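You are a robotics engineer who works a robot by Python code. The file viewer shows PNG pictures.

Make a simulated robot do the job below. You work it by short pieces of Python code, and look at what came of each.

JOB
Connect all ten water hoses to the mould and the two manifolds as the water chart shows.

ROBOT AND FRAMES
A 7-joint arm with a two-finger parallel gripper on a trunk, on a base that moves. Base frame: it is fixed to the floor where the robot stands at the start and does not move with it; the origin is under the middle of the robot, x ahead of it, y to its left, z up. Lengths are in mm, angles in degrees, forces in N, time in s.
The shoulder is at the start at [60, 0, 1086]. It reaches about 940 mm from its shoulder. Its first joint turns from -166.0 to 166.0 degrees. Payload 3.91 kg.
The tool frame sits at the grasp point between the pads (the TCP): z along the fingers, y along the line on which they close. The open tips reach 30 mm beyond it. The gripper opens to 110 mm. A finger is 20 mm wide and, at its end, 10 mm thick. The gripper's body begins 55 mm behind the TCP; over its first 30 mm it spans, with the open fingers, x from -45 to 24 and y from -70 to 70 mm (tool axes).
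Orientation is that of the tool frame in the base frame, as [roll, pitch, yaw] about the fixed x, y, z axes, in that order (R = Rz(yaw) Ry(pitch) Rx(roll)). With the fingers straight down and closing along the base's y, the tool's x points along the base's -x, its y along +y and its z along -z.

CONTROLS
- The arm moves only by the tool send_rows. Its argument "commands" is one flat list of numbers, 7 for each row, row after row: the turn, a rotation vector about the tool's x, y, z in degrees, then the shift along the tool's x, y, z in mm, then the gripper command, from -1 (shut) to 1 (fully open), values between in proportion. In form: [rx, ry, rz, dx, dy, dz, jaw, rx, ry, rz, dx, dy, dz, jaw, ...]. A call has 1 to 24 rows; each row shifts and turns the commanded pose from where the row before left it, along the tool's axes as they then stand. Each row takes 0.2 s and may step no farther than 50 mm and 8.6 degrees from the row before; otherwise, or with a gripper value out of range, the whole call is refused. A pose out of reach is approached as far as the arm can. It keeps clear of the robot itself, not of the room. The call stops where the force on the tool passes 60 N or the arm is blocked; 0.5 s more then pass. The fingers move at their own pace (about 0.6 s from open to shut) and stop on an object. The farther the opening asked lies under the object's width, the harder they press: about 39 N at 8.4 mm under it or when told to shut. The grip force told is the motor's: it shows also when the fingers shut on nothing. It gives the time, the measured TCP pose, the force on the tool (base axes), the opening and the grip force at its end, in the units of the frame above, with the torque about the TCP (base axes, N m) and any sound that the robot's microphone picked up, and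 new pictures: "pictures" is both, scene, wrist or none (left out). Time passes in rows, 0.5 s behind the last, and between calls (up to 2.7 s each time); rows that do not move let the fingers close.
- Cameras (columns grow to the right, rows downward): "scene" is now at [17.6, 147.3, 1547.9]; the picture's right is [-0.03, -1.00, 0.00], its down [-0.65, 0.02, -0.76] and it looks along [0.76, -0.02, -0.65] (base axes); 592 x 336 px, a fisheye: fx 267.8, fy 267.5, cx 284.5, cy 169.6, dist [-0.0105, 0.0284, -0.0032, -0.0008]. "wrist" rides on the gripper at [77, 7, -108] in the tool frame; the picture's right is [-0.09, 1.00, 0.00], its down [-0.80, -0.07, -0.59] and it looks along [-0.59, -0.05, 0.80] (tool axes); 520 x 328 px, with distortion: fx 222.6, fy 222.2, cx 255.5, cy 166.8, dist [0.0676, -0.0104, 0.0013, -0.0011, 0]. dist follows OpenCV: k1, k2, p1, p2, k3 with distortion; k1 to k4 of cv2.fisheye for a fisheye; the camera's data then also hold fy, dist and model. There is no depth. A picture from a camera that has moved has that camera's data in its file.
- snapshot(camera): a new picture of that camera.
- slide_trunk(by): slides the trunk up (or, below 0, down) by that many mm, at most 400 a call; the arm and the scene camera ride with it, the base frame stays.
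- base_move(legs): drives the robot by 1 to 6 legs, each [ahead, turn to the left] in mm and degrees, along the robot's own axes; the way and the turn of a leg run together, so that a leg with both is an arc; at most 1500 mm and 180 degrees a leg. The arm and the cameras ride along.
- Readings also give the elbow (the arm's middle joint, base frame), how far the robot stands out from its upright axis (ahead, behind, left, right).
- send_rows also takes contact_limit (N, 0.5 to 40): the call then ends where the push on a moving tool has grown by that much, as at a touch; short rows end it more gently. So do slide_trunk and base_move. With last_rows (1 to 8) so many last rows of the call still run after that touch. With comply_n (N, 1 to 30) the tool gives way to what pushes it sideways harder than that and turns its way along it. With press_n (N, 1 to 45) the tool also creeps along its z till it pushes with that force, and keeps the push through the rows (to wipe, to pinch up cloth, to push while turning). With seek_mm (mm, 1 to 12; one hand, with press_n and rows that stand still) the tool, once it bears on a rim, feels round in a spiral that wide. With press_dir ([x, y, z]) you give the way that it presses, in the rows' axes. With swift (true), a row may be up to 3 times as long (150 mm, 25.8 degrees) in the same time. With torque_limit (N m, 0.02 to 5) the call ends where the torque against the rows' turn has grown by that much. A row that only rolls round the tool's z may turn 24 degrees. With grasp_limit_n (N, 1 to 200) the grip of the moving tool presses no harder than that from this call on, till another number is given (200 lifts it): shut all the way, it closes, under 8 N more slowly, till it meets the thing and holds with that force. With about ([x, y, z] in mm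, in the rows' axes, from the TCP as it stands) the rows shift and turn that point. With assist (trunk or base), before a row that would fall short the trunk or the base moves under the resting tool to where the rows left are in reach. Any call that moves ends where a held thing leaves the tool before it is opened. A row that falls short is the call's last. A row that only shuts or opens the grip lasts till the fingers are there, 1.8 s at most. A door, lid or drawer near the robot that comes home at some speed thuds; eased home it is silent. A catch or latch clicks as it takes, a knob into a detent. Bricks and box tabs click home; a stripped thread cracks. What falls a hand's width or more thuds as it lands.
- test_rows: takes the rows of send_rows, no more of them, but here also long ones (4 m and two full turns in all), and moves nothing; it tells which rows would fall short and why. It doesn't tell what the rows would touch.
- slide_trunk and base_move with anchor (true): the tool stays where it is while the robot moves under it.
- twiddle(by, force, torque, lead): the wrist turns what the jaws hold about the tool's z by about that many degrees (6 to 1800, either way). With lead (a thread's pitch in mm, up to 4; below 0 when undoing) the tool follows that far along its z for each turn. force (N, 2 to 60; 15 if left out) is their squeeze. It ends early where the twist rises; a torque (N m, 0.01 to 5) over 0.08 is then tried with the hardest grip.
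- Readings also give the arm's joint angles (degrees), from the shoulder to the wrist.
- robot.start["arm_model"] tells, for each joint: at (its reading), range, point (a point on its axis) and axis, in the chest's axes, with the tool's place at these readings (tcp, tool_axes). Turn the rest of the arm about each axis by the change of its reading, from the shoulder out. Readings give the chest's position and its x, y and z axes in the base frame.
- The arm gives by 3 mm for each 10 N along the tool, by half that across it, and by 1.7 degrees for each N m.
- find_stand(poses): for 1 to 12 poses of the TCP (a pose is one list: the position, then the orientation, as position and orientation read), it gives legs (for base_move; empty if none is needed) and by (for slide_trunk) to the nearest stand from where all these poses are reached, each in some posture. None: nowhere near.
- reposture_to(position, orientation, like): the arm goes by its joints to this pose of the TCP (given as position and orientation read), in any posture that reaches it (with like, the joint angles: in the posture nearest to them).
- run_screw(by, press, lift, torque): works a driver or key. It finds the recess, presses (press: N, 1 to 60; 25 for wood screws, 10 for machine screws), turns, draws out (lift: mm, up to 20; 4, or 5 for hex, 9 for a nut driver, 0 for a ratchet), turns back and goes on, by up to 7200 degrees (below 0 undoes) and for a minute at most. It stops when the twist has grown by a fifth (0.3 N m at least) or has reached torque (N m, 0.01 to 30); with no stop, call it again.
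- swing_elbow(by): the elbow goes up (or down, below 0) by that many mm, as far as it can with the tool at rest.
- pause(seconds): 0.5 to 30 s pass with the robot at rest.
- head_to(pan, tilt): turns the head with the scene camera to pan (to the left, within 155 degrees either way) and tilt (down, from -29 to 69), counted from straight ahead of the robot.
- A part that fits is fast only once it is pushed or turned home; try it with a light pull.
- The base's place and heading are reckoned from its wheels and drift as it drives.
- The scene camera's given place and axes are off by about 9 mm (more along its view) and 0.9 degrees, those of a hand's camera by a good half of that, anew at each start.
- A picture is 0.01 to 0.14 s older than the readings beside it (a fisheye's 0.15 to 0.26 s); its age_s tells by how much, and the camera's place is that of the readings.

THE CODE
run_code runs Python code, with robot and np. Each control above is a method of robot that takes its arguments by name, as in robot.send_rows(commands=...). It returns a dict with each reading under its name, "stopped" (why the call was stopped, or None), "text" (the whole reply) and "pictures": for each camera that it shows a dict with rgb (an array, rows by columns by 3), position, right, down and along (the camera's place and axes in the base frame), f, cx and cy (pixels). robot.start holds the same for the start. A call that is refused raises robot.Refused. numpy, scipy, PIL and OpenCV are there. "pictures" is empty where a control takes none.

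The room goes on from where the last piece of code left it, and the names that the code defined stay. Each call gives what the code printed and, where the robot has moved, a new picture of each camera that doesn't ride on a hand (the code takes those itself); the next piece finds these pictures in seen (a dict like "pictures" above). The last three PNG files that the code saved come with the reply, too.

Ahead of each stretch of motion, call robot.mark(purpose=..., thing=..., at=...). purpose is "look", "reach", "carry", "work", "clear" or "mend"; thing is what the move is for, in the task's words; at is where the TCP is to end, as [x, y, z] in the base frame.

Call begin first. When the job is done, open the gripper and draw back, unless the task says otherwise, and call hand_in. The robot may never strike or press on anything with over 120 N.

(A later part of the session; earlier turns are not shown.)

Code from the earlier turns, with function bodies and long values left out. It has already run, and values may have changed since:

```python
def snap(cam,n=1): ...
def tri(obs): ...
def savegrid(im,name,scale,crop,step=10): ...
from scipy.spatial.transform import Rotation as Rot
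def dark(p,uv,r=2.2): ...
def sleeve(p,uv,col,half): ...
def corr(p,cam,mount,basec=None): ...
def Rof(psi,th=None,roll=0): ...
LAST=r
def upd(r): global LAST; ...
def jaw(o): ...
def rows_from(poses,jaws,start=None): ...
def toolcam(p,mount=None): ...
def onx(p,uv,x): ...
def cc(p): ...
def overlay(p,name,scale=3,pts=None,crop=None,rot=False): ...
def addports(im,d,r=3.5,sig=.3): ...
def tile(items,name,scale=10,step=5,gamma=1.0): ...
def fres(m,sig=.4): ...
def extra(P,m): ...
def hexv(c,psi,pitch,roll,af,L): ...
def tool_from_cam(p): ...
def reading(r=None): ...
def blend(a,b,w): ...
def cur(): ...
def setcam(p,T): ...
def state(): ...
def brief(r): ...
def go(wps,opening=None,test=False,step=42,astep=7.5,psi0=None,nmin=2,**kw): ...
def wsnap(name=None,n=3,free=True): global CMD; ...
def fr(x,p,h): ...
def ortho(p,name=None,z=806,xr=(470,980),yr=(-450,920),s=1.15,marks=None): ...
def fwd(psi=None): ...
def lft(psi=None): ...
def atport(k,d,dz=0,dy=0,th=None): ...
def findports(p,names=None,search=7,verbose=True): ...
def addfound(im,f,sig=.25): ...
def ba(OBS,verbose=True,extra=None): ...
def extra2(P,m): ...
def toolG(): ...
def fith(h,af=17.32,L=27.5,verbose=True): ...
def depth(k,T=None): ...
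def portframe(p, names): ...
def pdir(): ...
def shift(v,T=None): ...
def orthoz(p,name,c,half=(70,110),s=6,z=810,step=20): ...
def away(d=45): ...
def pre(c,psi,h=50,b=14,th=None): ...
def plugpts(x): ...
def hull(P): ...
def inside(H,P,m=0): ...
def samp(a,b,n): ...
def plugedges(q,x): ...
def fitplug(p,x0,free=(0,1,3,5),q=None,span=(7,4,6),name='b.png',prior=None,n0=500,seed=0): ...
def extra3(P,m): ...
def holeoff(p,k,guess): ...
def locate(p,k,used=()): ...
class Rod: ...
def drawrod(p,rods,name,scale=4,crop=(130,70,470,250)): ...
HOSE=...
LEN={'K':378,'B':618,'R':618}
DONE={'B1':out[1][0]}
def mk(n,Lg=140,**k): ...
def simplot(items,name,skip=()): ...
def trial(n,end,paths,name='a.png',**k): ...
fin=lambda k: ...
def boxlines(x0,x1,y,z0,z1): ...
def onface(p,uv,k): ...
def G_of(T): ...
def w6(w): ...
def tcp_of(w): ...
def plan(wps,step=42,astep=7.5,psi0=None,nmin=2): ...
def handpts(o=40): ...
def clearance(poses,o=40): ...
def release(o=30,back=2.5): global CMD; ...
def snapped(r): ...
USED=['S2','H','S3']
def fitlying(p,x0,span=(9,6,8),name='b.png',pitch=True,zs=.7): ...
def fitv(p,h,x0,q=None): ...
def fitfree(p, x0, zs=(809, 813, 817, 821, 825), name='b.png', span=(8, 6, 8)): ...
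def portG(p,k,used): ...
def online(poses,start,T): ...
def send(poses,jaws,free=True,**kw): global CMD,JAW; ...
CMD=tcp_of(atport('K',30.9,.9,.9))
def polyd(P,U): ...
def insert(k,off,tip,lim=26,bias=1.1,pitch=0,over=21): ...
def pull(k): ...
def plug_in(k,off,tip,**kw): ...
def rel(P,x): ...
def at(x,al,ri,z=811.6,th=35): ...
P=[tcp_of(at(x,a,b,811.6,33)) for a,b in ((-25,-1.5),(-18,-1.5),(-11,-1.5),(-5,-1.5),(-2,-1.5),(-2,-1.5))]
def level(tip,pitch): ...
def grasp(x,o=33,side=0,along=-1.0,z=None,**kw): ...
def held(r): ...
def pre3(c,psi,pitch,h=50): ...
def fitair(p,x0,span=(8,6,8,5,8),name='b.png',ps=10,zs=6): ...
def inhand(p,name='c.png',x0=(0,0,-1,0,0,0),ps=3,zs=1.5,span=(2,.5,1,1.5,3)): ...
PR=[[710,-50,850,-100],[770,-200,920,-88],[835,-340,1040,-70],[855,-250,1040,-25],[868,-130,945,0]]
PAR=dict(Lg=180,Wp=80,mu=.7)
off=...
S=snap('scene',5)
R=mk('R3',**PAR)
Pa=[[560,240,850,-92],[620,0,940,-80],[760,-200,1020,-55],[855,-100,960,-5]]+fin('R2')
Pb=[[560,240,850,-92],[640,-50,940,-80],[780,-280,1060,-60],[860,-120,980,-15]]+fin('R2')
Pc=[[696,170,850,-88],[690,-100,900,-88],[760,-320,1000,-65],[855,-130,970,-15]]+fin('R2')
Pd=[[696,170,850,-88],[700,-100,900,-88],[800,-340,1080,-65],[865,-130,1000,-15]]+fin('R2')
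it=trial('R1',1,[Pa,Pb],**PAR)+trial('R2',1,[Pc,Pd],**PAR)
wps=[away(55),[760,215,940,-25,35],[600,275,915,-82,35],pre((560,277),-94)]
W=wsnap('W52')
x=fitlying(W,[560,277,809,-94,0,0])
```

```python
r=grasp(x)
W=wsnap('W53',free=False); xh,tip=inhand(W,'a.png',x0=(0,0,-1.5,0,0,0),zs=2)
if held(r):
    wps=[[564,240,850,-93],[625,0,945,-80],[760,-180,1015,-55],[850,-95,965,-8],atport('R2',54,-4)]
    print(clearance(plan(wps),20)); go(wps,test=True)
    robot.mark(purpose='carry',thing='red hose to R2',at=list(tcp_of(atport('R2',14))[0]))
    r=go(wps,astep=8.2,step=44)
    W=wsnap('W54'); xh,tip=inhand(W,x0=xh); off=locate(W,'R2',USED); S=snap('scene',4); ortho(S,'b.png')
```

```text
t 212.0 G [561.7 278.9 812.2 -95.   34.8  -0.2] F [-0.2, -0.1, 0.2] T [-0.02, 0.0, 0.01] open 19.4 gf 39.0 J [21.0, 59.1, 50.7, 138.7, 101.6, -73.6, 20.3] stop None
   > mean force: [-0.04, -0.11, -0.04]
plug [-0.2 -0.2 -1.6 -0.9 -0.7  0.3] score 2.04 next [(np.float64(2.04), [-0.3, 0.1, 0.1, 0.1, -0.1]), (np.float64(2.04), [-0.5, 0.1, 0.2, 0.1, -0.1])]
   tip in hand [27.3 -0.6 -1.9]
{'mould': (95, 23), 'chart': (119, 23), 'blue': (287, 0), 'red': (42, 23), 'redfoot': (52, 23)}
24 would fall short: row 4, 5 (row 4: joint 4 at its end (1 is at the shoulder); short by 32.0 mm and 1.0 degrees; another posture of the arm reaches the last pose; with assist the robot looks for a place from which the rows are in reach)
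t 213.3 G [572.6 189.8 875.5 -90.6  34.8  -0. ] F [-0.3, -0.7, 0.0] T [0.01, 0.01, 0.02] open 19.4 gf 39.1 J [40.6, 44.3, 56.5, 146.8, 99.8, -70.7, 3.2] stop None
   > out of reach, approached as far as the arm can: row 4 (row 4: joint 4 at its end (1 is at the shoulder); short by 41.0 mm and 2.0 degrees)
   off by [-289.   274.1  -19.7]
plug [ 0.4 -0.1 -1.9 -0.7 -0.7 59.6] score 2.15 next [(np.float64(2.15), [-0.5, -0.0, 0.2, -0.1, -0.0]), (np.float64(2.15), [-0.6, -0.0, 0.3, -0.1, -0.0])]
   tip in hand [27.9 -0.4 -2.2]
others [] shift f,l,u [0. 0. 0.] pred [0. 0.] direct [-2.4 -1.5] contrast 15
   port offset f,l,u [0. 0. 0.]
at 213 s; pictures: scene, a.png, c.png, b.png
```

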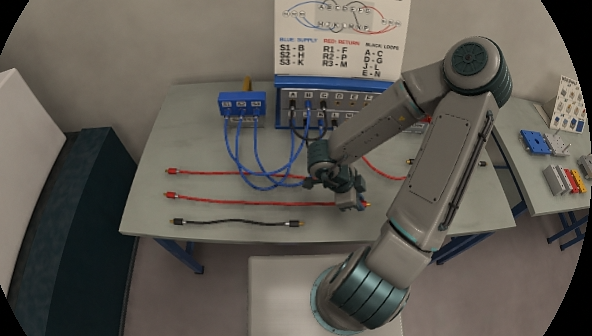

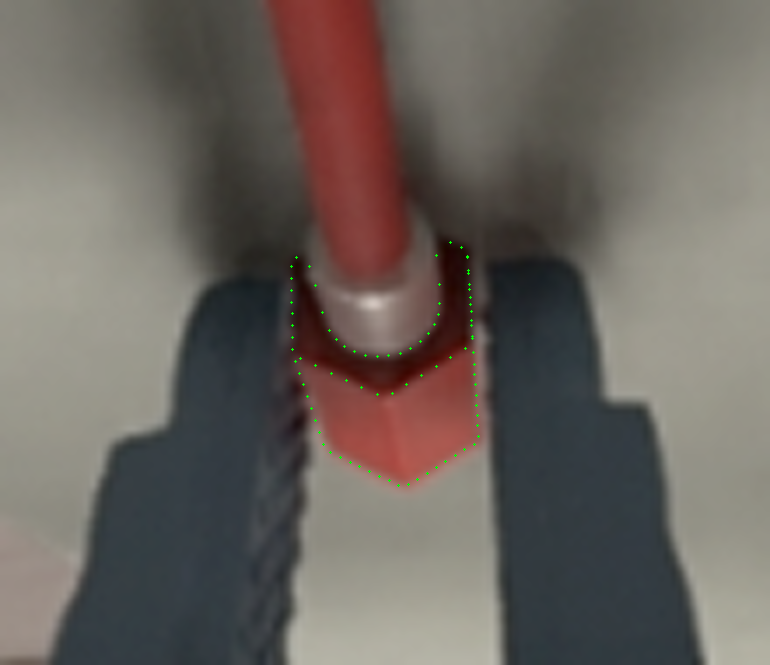

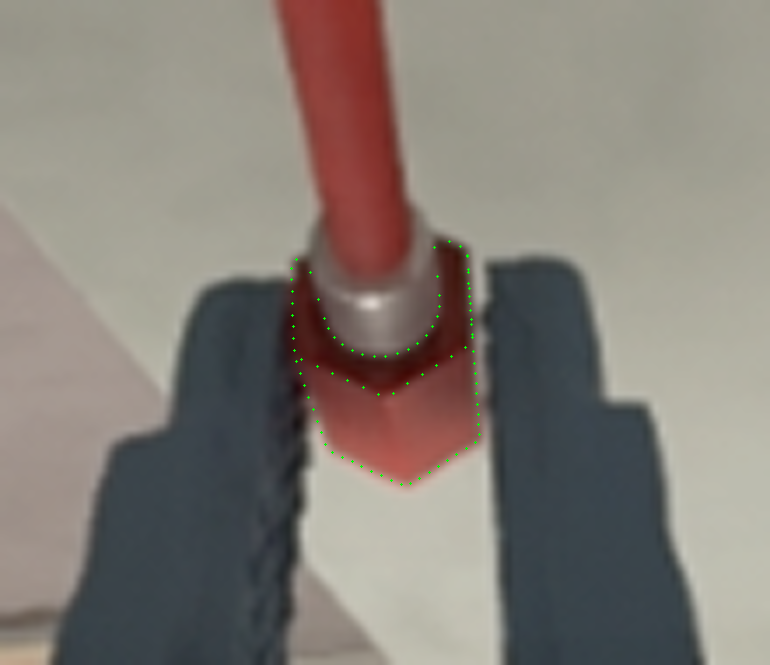

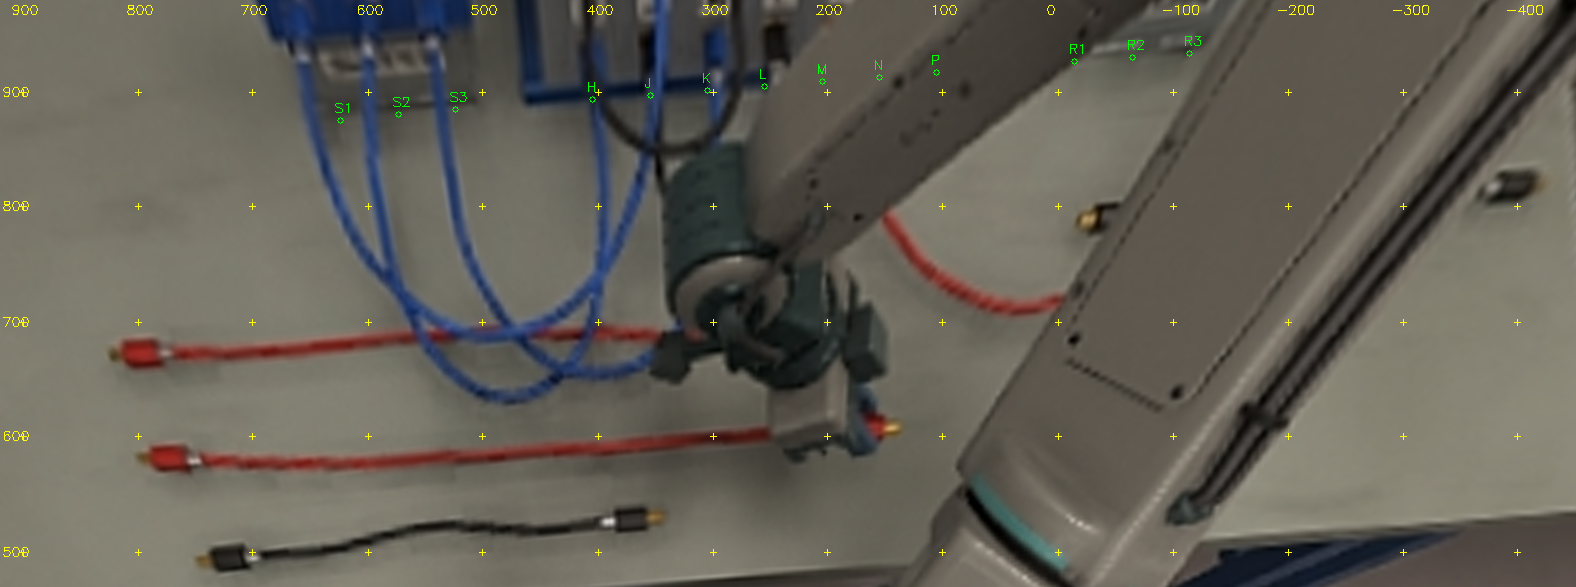

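```python
import inspect
print(LAST['text'])
print(G_of(CMD), G_of(reading()))
S=snap('scene',3); ortho(S,'a.png')
from PIL import Image
Image.fromarray(np.clip(S['rgb'],0,255).astype(np.uint8)).resize((1184,672),Image.LANCZOS).save('b.png')
W=snap('wrist',3)
Image.fromarray(np.clip(W['rgb'],0,255).astype(np.uint8)).resize((1040,656),Image.LANCZOS).save('c.png')
print(G_of(tool_from_cam(W)))
```

```text
t: 213.3
position: [572.7, 204.1, 896.0]
orientation: [-180.0, 34.8, 89.4]
contact_force: [-0.3, -0.7, 0.0]
ft_torque: [0.01, 0.01, 0.02]
opening: 19.4
gripper_force: 39.1
joint angles: [40.6, 44.3, 56.5, 146.8, 99.8, -70.7, 3.2]
elbow: [550.8, 108.7, 1347.4]
out of reach, approached as far as the arm can: row 4 (row 4: joint 4 at its end (1 is at the shoulder); short by 41.0 mm and 2.0 degrees)
joints allow a turn about the tool's z of: [170.0, -170.0]
trunk travel left (down, up): [-533.0, 77.0]
robot x, y, heading: [242.6, 236.8, 6.1]
stands out: [390.0, 254.0, 258.0, 258.0]
chest position: [242.9, 238.2, 1088.7]
chest axes: [[0.9944, 0.1055, 0.0001], [-0.1055, 0.9944, 0.0], [-0.0001, 0.0, 1.0]]
head pan, tilt: [-0.1, 55.1]
[619.1 149.3 878.9 -76.3  34.8   0. ] [572.6 189.8 875.5 -90.6  34.8  -0. ]
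[571.3 190.6 877.3 -90.7  34.9  -0. ]
at 213 s; pictures: a.png, b.png, c.png
```

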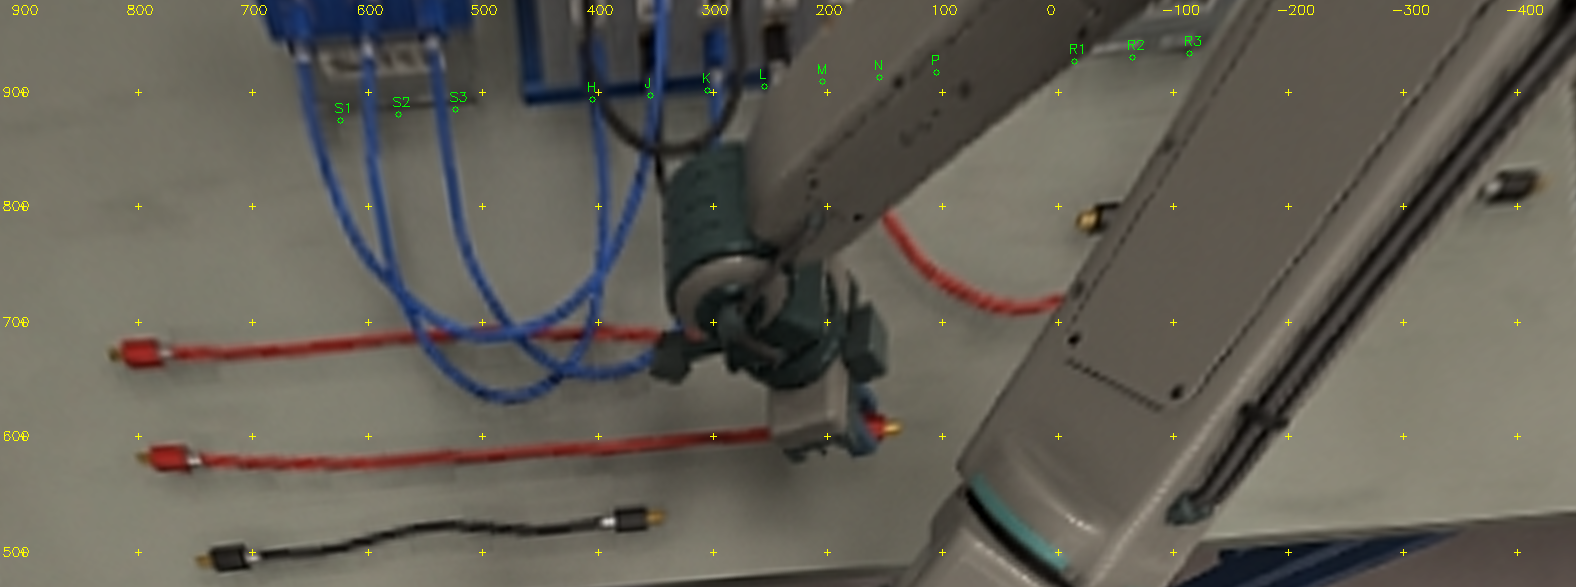

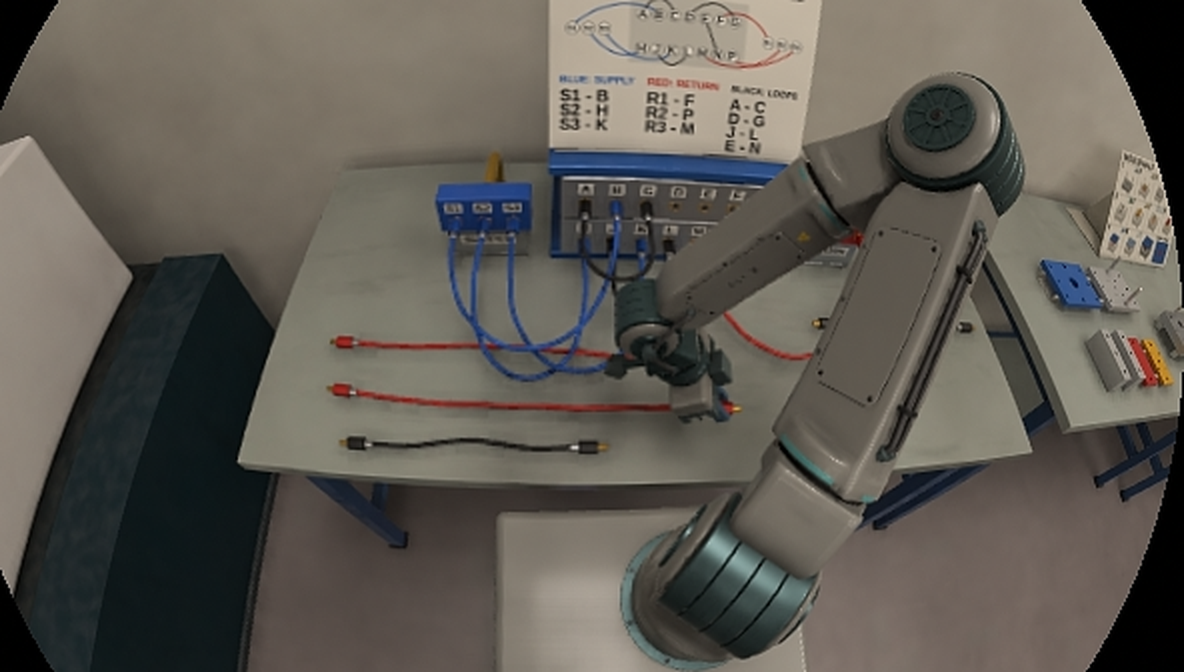

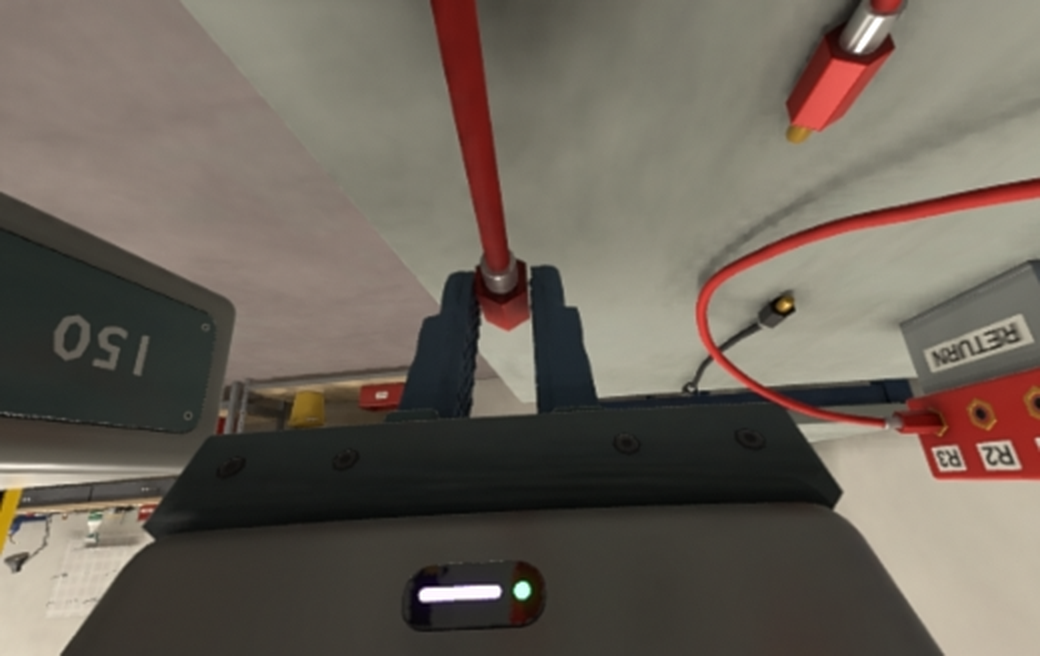

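```python
CMD=reading()
print(robot.test_rows(commands=[0,0,0,0,0,0,-1])['text'])
am=robot.start['arm_model']; print(am)
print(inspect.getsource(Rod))
print(HOSE.keys(), DONE.keys(), LEN, PAR)
```

```text
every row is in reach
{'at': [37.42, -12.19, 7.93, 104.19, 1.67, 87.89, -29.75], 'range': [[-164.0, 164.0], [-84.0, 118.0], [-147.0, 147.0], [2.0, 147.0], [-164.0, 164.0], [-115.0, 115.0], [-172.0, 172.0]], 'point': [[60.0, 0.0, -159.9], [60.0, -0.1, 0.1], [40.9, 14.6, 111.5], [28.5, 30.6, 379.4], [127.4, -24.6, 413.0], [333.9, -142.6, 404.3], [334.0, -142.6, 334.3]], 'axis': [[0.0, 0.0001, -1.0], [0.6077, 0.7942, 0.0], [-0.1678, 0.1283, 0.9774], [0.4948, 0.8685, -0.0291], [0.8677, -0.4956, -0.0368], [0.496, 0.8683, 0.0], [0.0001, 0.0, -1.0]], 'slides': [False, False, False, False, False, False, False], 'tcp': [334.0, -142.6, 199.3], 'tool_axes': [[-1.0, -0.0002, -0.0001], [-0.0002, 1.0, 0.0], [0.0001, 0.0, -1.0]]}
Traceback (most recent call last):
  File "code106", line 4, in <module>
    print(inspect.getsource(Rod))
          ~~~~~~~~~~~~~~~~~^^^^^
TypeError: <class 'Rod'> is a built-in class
at 213 s; pictures: scene
```

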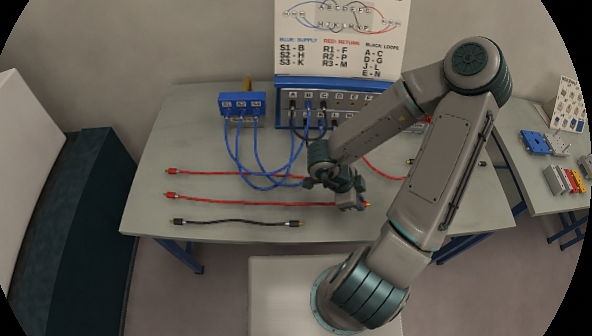

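```python
def shoulder():
    return np.array(LAST['chest position'] if 'chest position' in LAST else [242.9,238.2,1088.7])+60*fwd(6.1)
print([k for k in LAST.keys()])
SH=np.array([242.9,238.2,1088.7])+60*fwd(6.1)
def wdist(poses): return np.array([np.linalg.norm(p-205*R[:,2]-SH) for p,R in poses])
print(wdist([CMD]))
print(HOSE.keys(), DONE.keys(), LEN, PAR)
print(HOSE['R1'][[0,-1]])
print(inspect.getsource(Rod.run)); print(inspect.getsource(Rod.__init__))
wps=[[612,140,882,-88,33],[650,70,905,-83,35],[685,-20,950,-75],[760,-180,1015,-55],[850,-95,965,-8],atport('R2',54,-4)]
P=plan(wps,42,8.2); print(np.round(wdist(P))); print(clearance(P,20))
go(wps,test=True,astep=8.2)
```

```text
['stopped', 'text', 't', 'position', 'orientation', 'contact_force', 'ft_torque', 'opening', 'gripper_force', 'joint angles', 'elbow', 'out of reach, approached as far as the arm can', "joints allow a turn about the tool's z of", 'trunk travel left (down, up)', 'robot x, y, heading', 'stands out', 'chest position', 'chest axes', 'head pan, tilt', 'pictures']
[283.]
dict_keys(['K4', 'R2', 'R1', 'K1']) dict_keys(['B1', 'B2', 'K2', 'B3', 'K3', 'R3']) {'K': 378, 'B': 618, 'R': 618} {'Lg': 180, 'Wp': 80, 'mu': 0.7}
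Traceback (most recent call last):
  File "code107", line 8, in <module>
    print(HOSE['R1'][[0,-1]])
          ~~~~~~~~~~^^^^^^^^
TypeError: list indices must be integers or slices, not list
at 213 s; pictures: none, as the robot has not moved
```

```python
print(HOSE['R1'])
wps=[[612,140,882,-88,33],[650,70,905,-83,35],[685,-20,950,-75],[760,-180,1015,-55],[850,-95,965,-8],atport('R2',54,-4)]
P=plan(wps,42,8.2); print(np.round(wdist(P))); print(clearance(P,20))
go(wps,test=True,astep=8.2)
```

```text
[(582, 883), (579, 560), (560, 263)]
[290. 305. 320. 334. 349. 366. 387. 412. 439. 469. 502. 514. 516. 517. 519. 522. 529. 538. 545. 548.]
{'mould': (95, 19), 'chart': (119, 19), 'blue': (312, 0), 'red': (42, 19), 'redfoot': (52, 19)}
20 every row is in reach
at 213 s; pictures: scene
```

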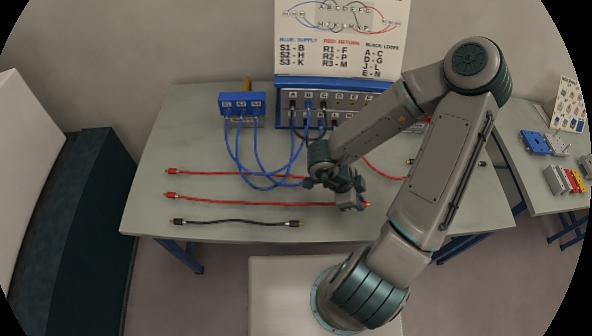

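```python
HOSE['R1']=[(580,790,809),(578,480,806),(572.6,172,875)]
w4=[w[:4] for w in wps]
it=trial('R1',1,[w4+[atport('R2',14)]],**PAR)
```

```text
[611.9 328.3 810.3  93.1   3.3] tail zmax 812 xmin 577 xmax 616
at 213 s; pictures: a.png
```

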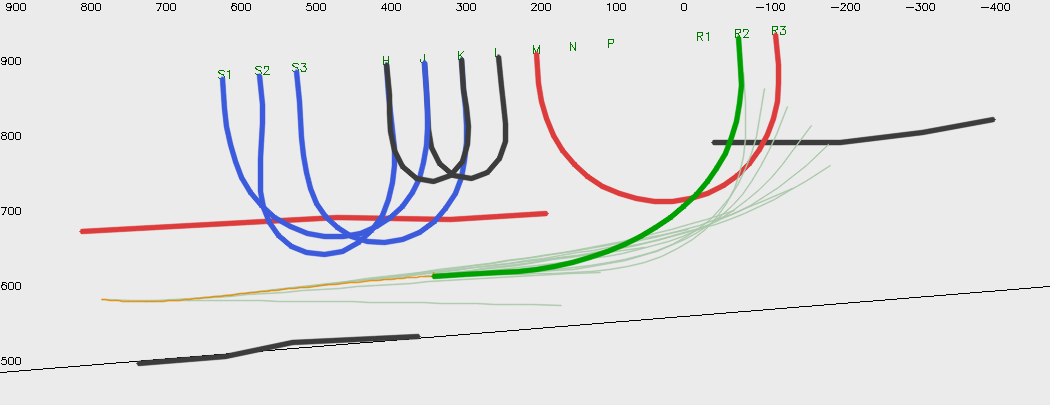

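```python
wps=[[602,135,882,-89,33],[625,55,905,-86,35],[660,-40,950,-78],[745,-190,1015,-55],[848,-98,965,-8],atport('R2',54,-4)]
P=plan(wps,42,8.2); print(np.round(wdist(P))); print(clearance(P,20))
go(wps,test=True,astep=8.2)
it=trial('R1',1,[[w[:4] for w in wps]+[atport('R2',14)]],**PAR)
```

```text
[287. 298. 307. 318. 333. 352. 375. 402. 431. 463. 497. 510. 514. 516. 518. 522. 529. 538. 545. 548.]
{'mould': (95, 19), 'chart': (119, 19), 'blue': (315, 0), 'red': (42, 19), 'redfoot': (52, 19)}
20 every row is in reach
[601.9 319.6 810.3  93.7   3.3] tail zmax 812 xmin 578 xmax 607
at 213 s; pictures: scene, a.png
```

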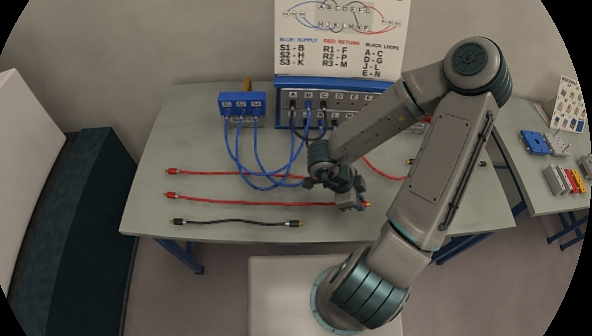

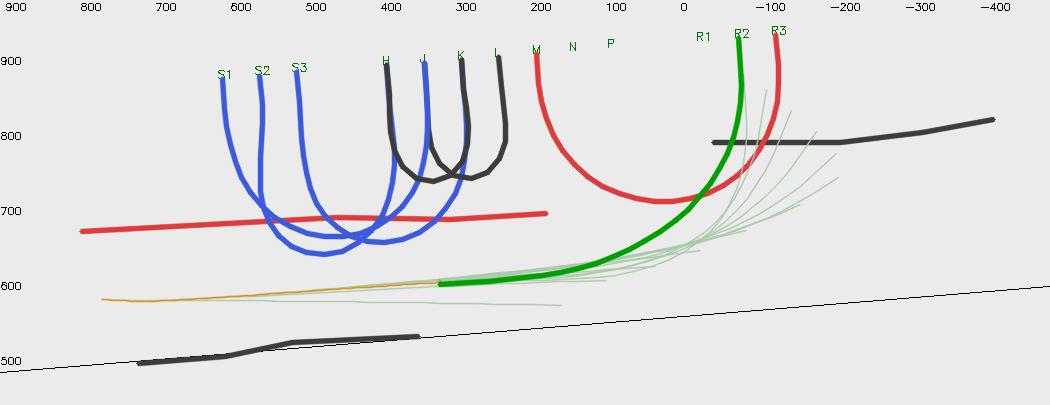

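```python
robot.mark(purpose='carry',thing='red hose to R2',at=list(tcp_of(wps[-1])[0]))
r=go(wps,astep=8.2)
print(G_of(CMD),wps[-1])
W=wsnap(); xh,tip=inhand(W,x0=xh); off=locate(W,'R2',USED)
Image.fromarray(W['rgb']).resize((1040,656),Image.LANCZOS).save('a.png')
```

```text
t 217.8 G [875.5 -67.4 894.2   4.7  35.   -0.1] F [0.6, -0.8, 0.5] T [0.0, 0.01, -0.03] open 19.4 gf 39.4 J [83.5, 69.0, 67.2, 96.0, 104.4, -31.8, -170.6] stop None
[875.9 -68.5 894.9   4.7  35.   -0. ] [np.float64(876.0112896897225), np.float64(-68.81855002309875), np.float64(895.185471014149), 4.7, 35.0]
plug [-1.2  0.  -1.1 -0.8  0.7  2. ] score 1.60 next [(np.float64(1.6), [0.4, -0.0, -0.2, -0.0, -0.0]), (np.float64(1.6), [0.4, -0.0, -0.1, -0.0, 0.1])]
   tip in hand [26.3 -0.4 -0.8]
others ['G', 'N', 'P'] shift f,l,u [ 0.8 -0.5  0.6] pred [-0.5  0.9] direct [0.3 1. ] contrast 30
   port offset f,l,u [1.5 0.2 0.5]
at 218 s; pictures: scene, c.png, a.png
```

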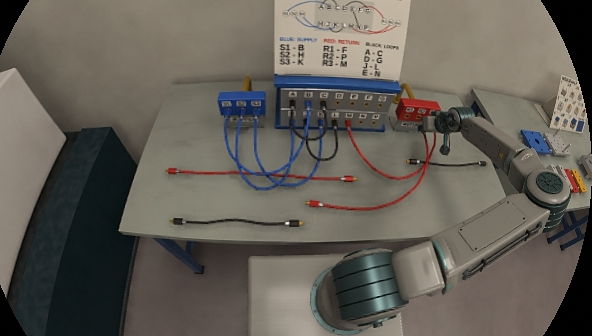

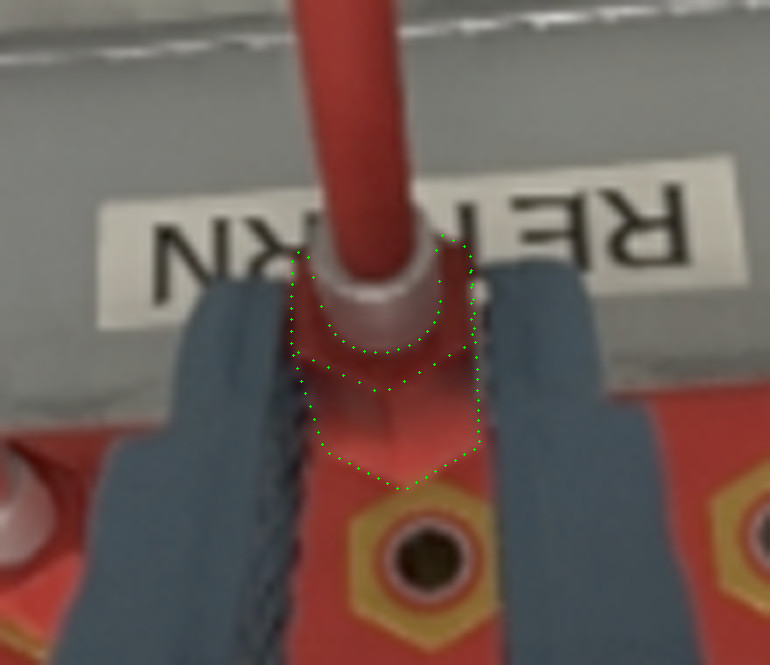

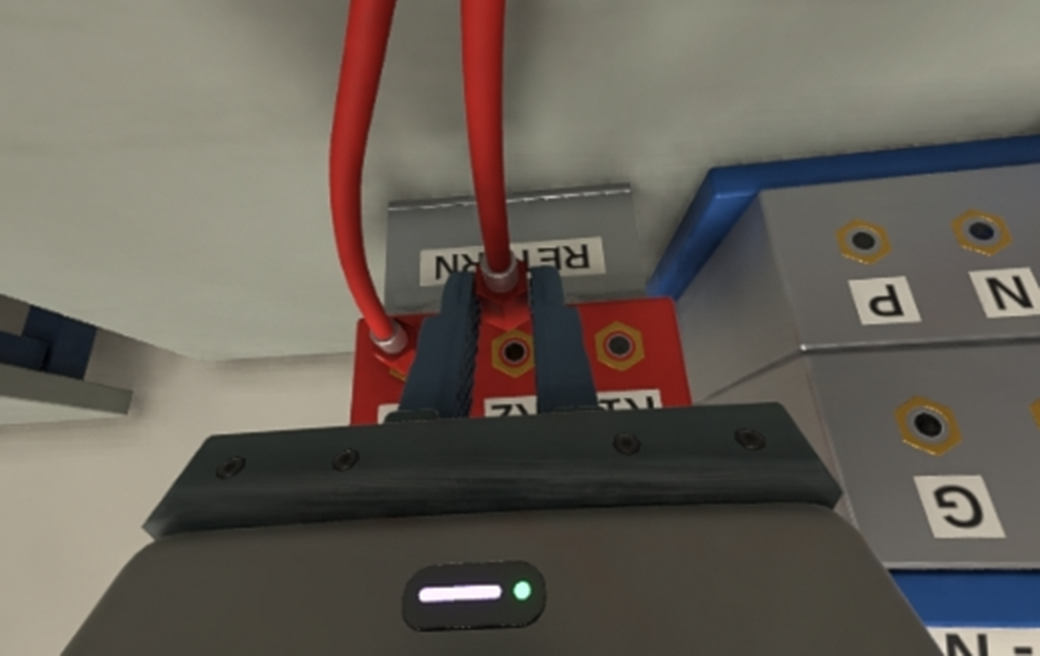

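```python
tipu=np.array([27.2,0,-1.5])
dy,dz=off[1]-.2,off[2]-tipu[2]+1.1; d0=tipu[0]-off[0]
ws=[atport('R2',d0+x,dz,dy) for x in (19,13,8,4.5,1.5,-1.5,-5,-9,-13,-17,-21)]
rr=rows_from([tcp_of(w) for w in ws],[-1]*len(ws))
print(robot.test_rows(commands=[float(x) for r_ in rr for x in r_])['text'])
print(LAST['text'])
```

```text
every row is in reach
t: 217.8
position: [861.2, -68.6, 914.7]
orientation: [-179.9, 35.0, -175.2]
contact_force: [0.6, -0.8, 0.5]
ft_torque: [0.0, 0.01, -0.03]
opening: 19.4
gripper_force: 39.4
joint angles: [83.5, 69.0, 67.2, 96.0, 104.4, -31.8, -170.6]
elbow: [416.9, -100.8, 1212.5]
joints allow a turn about the tool's z of: [360.0, 0.0]
trunk travel left (down, up): [-533.0, 77.0]
robot x, y, heading: [242.6, 236.8, 6.1]
stands out: [607.0, 254.0, 258.0, 445.0]
chest position: [244.8, 236.2, 1088.8]
chest axes: [[0.9944, 0.1056, -0.0001], [-0.1056, 0.9944, 0.0], [0.0001, 0.0, 1.0]]
head pan, tilt: [-0.1, 55.1]
at 218 s; pictures: scene
```

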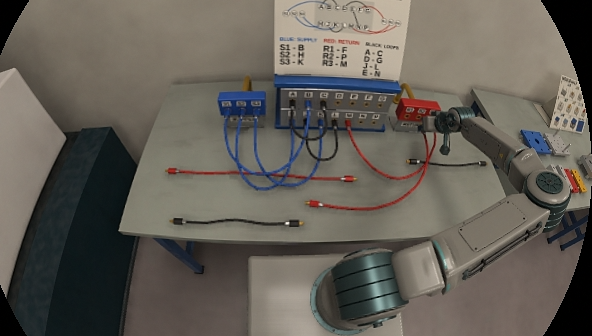

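```python
W=plug_in('R2',off,tipu); print(USED)
```

```text
t 221.1 G [915.1 -64.3 902.8   4.7  33.7   0.2] F [-7.1, -0.3, -0.4] T [0.01, 0.13, -0.09] open 19.4 gf 38.2 J [78.5, 73.1, 71.2, 87.5, 104.9, -39.3, -173.1] stop stopped in row 11: the force on the tool changed by as much as was asked; the commanded pose now lies on the row's line, as far along as the tool got
   > heard: snap
   > stopped in row 11: the force on the tool changed by as much as was asked; the commanded pose now lies on the row's line, as far along as the tool got
   off by [-9.6  0.5  0.8]
aim dy,dz -0.0 3.1 now [14.7  1.3  3.6] in by 11.0 (home is about 11.5)
t 222.1 G [914.8 -65.4 901.3   4.9  34.8  -0. ] F [8.1, 2.1, -4.7] T [0.02, -0.02, 0.01] open 19.4 gf 38.7 J [79.5, 73.3, 71.6, 88.7, 103.2, -38.2, -172.1] stop None
   > mean force: [7.43, 1.3, -4.53]
   off by [ 5.4  0.7 -1. ]
pull: depth 14.7 -> [15.   0.2  2.1]
['S2', 'H', 'S3', 'K', 'J', 'L', 'S1', 'B', 'A', 'C', 'R3', 'M', 'R2']
at 222 s; pictures: scene, b.png
```

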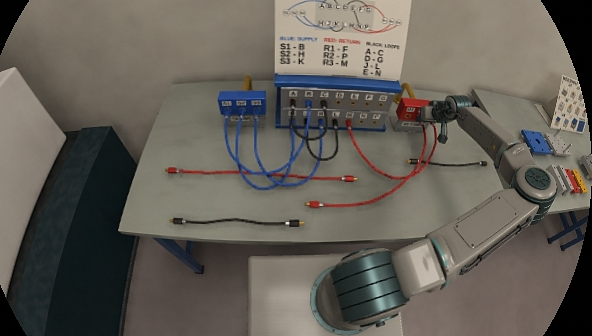

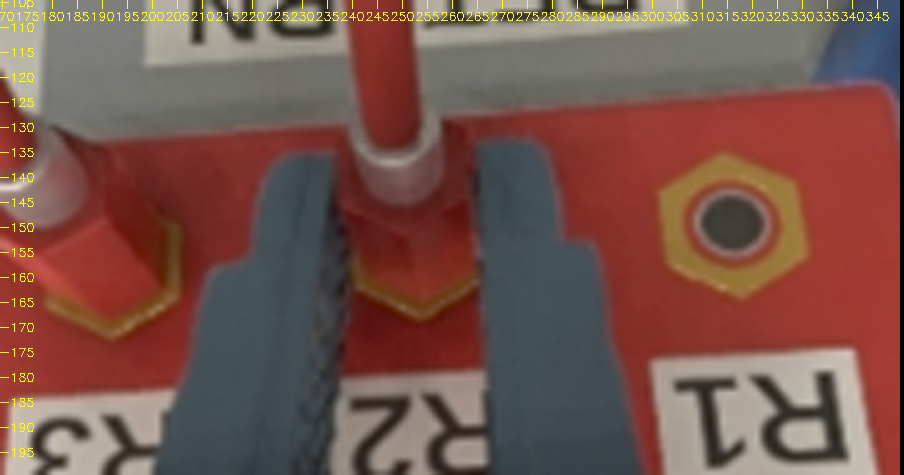

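```python
S=snap('scene',4); ortho(S,'a.png'); orthoz(S,'b.png',(600,320),half=(70,110),s=5)
print(LAST['text'])
```

```text
t: 222.1
position: [900.6, -66.6, 921.8]
orientation: [-180.0, 34.8, -175.1]
contact_force: [8.1, 2.1, -4.7]
mean force: [7.43, 1.3, -4.53]
ft_torque: [0.02, -0.02, 0.01]
opening: 19.4
gripper_force: 38.7
joint angles: [79.5, 73.3, 71.6, 88.7, 103.2, -38.2, -172.1]
elbow: [443.3, -100.0, 1183.4]
joints allow a turn about the tool's z of: [360.0, 0.0]
trunk travel left (down, up): [-531.0, 79.0]
robot x, y, heading: [242.8, 236.8, 6.2]
stands out: [645.0, 254.0, 258.0, 446.0]
chest position: [245.7, 237.5, 1085.1]
chest axes: [[0.9942, 0.1074, -0.0011], [-0.1074, 0.9942, 0.0003], [0.0011, -0.0001, 1.0]]
head pan, tilt: [-0.1, 55.1]
at 222 s; pictures: a.png, b.png
```

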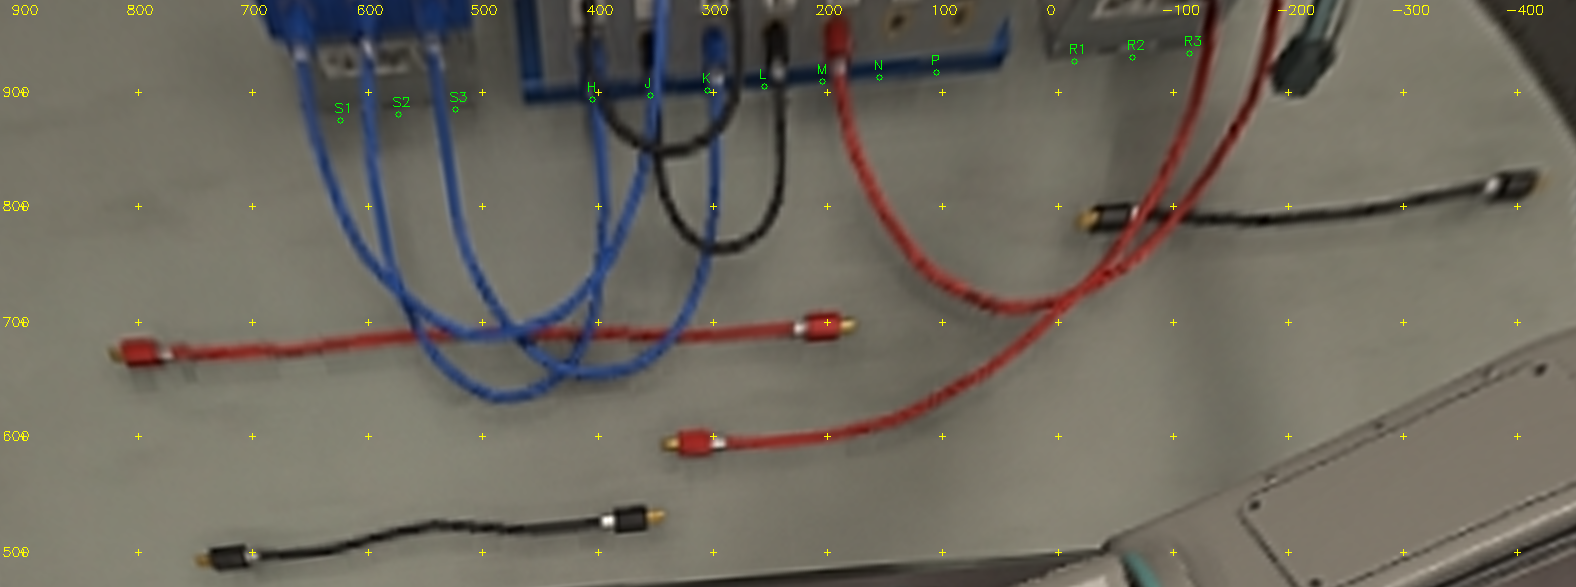

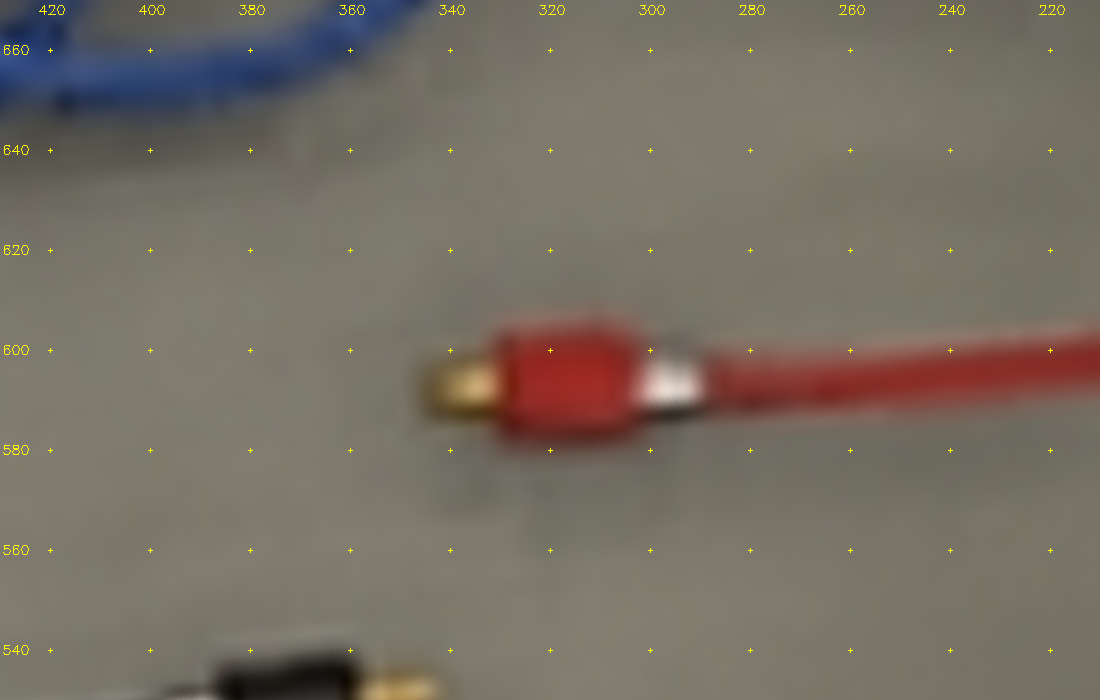

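```python
c=(593,316); psi=90
wps=[away(50),[790,20,965,22],[680,190,930,58],pre(c,psi)]
P=plan(wps,42,8.2); print(np.round(wdist(P))); print(clearance(P,34))
go(wps,test=True,astep=8.2,opening=34)
go(wps+[[593,316,811,90]],test=True,astep=8.2,opening=34)
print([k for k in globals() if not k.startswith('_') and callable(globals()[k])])
```

```text
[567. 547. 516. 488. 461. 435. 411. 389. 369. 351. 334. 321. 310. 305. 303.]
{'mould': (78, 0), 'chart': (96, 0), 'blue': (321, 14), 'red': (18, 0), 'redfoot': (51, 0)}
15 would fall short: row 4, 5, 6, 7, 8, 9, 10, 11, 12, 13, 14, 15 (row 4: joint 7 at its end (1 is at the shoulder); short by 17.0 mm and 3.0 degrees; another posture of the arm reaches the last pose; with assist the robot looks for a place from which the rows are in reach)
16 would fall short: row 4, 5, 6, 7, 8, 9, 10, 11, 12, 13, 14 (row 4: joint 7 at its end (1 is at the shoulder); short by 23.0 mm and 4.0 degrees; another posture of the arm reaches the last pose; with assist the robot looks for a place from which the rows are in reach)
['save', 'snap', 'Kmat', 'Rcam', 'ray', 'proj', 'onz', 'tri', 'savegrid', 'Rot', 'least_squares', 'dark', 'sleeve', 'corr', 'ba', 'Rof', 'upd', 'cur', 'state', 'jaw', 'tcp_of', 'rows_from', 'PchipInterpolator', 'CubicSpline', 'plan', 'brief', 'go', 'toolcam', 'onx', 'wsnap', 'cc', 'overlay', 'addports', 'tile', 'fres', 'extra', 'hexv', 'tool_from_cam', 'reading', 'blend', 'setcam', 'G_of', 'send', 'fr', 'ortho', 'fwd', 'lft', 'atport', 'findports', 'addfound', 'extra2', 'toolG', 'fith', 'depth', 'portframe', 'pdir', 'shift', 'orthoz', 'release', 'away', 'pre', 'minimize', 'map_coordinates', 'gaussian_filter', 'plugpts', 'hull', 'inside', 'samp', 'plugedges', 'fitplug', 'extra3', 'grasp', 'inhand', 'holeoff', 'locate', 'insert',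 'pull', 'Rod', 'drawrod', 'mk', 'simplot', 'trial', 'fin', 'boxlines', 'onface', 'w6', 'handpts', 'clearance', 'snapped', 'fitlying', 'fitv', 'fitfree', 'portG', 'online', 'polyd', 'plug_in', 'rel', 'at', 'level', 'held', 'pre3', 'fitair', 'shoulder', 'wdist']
at 222 s; pictures: scene
```

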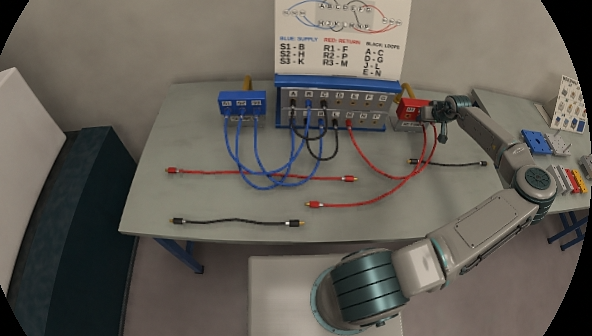

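```python
AT=np.array(am['at']); AP=np.array(am['point']); AX=np.array(am['axis']); AX/=np.linalg.norm(AX,axis=1)[:,None]; RNG=np.array(am['range'])
T0p=np.array(am['tcp']); T0R=np.array(am['tool_axes']).T
def chest(r=None):
    r=LAST if r is None else r
    return np.array(r['chest position']),np.array(r['chest axes']).T
def fk(q,ch=None,allp=False):
    cp,cR=chest() if ch is None else ch
    R=np.eye(3); t=np.zeros(3); pts=[]; axs=[]
    for i in range(7):
        pts.append(cp+cR@(R@AP[i]+t)); axs.append(cR@R@AX[i])
        Ri=Rot.from_rotvec(AX[i]*np.radians(q[i]-AT[i])).as_matrix()
        t=t+R@(AP[i]-Ri@AP[i]); R=R@Ri
    p=cp+cR@(R@T0p+t); Rt=cR@R@T0R
    return (p,Rt,np.array(pts),np.array(axs)) if allp else (p,Rt)
q=np.array(LAST['joint angles']); p,R,pts,axs=fk(q,allp=True); print(p,reading()[0],G_of((p,R)),G_of(reading())); print(pts)
def jac(q,ch=None):
    p,R,pts,axs=fk(q,ch,True); return p,R,np.vstack([np.cross(axs,p-pts).T,axs.T*200])
def ik(T,q0,ch=None,lim=True,n=60):
    q=np.array(q0,float)
    for i in range(n):
        p,R,J=jac(q,ch); e=np.r_[T[0]-p,200*Rot.from_matrix(T[1]@R.T).as_rotvec()]
        if np.linalg.norm(e)<.05: break
        act=np.ones(7,bool)
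        for k in range(3):
            dq=np.zeros(7); Ja=J[:,act]; dq[act]=np.degrees(Ja.T@np.linalg.solve(Ja@Ja.T+25*np.eye(6),e))
            bad=lim&act&(((q>=RNG[:,1]-1e-6)&(dq>0))|((q<=RNG[:,0]+1e-6)&(dq<0)))
            if not bad.any(): break
            act&=~bad
        dq*=min(1,15/(np.abs(dq).max()+1e-9)); q=q+dq
        if lim: q=np.clip(q,RNG[:,0],RNG[:,1])
    return q,np.linalg.norm(e)
rng=np.random.default_rng(0)
def sols(T,n=60):
    out=[]
    for i in range(n):
        q,e=ik(T,rng.uniform(RNG[:,0],RNG[:,1]))
        if e<.1: out.append(np.r_[q,fk(q,allp=True)[2][3]])
    out=np.array(out); return out[np.argsort(out[:,2])] if len(out) else out
np.set_printoptions(linewidth=200,suppress=True,precision=1)
print(sols(tcp_of(pre(c,90)),80))
```

```text
[900.2 -65.4 921.3] [900.6 -66.6 921.8] [914.4 -64.2 900.8   4.8  34.7  -0. ] [914.8 -65.4 901.3   4.9  34.8  -0. ]
[[ 305.2  244.   925.1]
 [ 305.3  243.9 1085.1]
 [ 336.7  139.3 1117.9]
 [ 445.2  -97.8 1182.7]
 [ 560.1 -114.2 1160.6]
 [ 783.9  -75.  1089.9]
 [ 823.6  -71.8 1032.3]]
[[-122.3  -38.6 -139.2  143.9 -147.   -17.7   42.   486.5   56.1 1363.9]
 [-107.2  -51.4 -121.1  143.9  149.6  -17.2  103.8  457.7  -27.3 1306.5]
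 [-100.5  -62.5 -112.1  143.9  -57.3   26.5  -50.6  437.9  -75.1 1247.7]
 [ -94.4  -82.  -101.3  143.9  -74.3   46.4  -35.7  411.3 -120.  1130.5]
 [ -94.1  -84.  -100.3  143.9  -75.4   48.6  -34.9  409.2 -122.  1117.8]
 [ -44.9   84.5  -79.9  143.9  -86.8 -114.6   -3.1  572.6  515.1 1114.7]
 [ -22.2   42.2  -47.3  143.9  -98.7  -64.8   -0.8  560.   349.4 1349.4]
 [  -8.6   35.1  -31.8  143.9 -102.6  -53.3    1.7  547.5  286.9 1377.2]
 [  -7.3   34.7  -30.4  143.9 -103.   -52.4    2.   546.4  281.6 1378.9]
 [  -2.5   33.3  -25.1  143.9 -104.3  -49.3    3.   542.4  263.8 1383.8]
 [  -1.    32.9  -23.5  143.9 -104.7  -48.4    3.3  541.2  258.4 1385.1]
 [   6.6   31.5  -15.2  143.9 -106.9  -44.     5.   535.1  232.3 1389.9]
 [  17.6   30.5   -3.2  143.9   69.5   38.2 -172.   526.4  197.2 1393. ]
 [  17.6   30.5   -3.2  143.9   69.5   38.2 -172.   526.4  197.2 1393. ]
 [  18.    30.5   -2.7  143.9   69.3   38.  -171.9  526.   195.8 1393. ]
 [  20.1   30.5   -0.5  143.9 -111.5  -36.9    8.8  524.4  189.1 1393.1]
 [  25.7   30.6    5.6  143.9   66.2   34.1 -169.2  519.8  171.7 1392.7]
 [  27.9   30.8    8.   143.9 -114.8  -33.    11.7  518.   164.6 1392.2]
 [  35.3   31.6   16.   143.9   61.2   29.3 -164.7  511.5  141.1 1389.6]
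 [  54.    36.8   36.6  143.9   41.1   19.5 -145.8  491.5   72.4 1371. ]
 [  63.1   42.    47.   143.9 -164.   -15.5   58.5  478.1   29.9 1350. ]
 [  67.2   45.3   51.9  144.    -2.1   14.9 -103.8  470.4    7.5 1335.5]
 [  70.    48.    55.3  144.   -15.9   15.5  -90.3  464.6   -8.8 1323. ]
 [  70.    48.1   55.3  143.9  163.9  -15.5   89.9  464.6   -9.  1322.8]
 [  71.4   49.6   57.   143.9  156.8  -16.2   96.8  461.4  -17.7 1315.4]
 [  72.3   50.8   58.3  143.9  152.   -16.8  101.5  459.1  -24.  1309.7]
 [  73.2   51.9   59.4  143.9  147.8  -17.5  105.5  456.9  -29.7 1304.2]
 [  74.9   54.3   61.6  143.9  -40.    19.2  -67.   452.3  -41.4 1292.1]
 [  75.2   54.8   62.   143.9  138.6  -19.6  114.5  451.4  -43.8 1289.4]
 [  77.1   57.8   64.5  143.9  -48.9   22.2  -58.5  445.9  -57.  1273.5]
 [  80.6   65.3   69.7  143.9  -61.1   29.3  -47.1  433.6  -84.5 1231.9]
 [  83.9   75.    75.3  143.9  -70.1   39.2  -39.1  419.7 -109.4 1174. ]
 [  86.6   88.5   81.8  143.9  102.6  -53.3  146.6  405.2 -124.7 1089.3]
 [  87.9  101.8   87.5  143.9   98.   -67.3  149.5  396.1 -118.4 1005.5]
 [  87.9  114.1   92.8  143.9  -85.4   80.3  -29.   392.6  -94.6  931.4]
 [  87.6  117.5   94.4  143.9   93.8  -83.9  151.3  392.7  -85.2  912.3]
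 [  87.6  117.7   94.5  143.9  -86.3   84.1  -28.7  392.5  -84.5  910.8]
 [  87.6  118.    94.6  143.9  -86.3   84.4  -28.7  392.5  -83.7  909.4]
 [ 155.8  -43.7  130.3  143.9  -98.   -67.1   -1.1  562.   360.8 1342.5]]
at 222 s; pictures: none, as the robot has not moved
```

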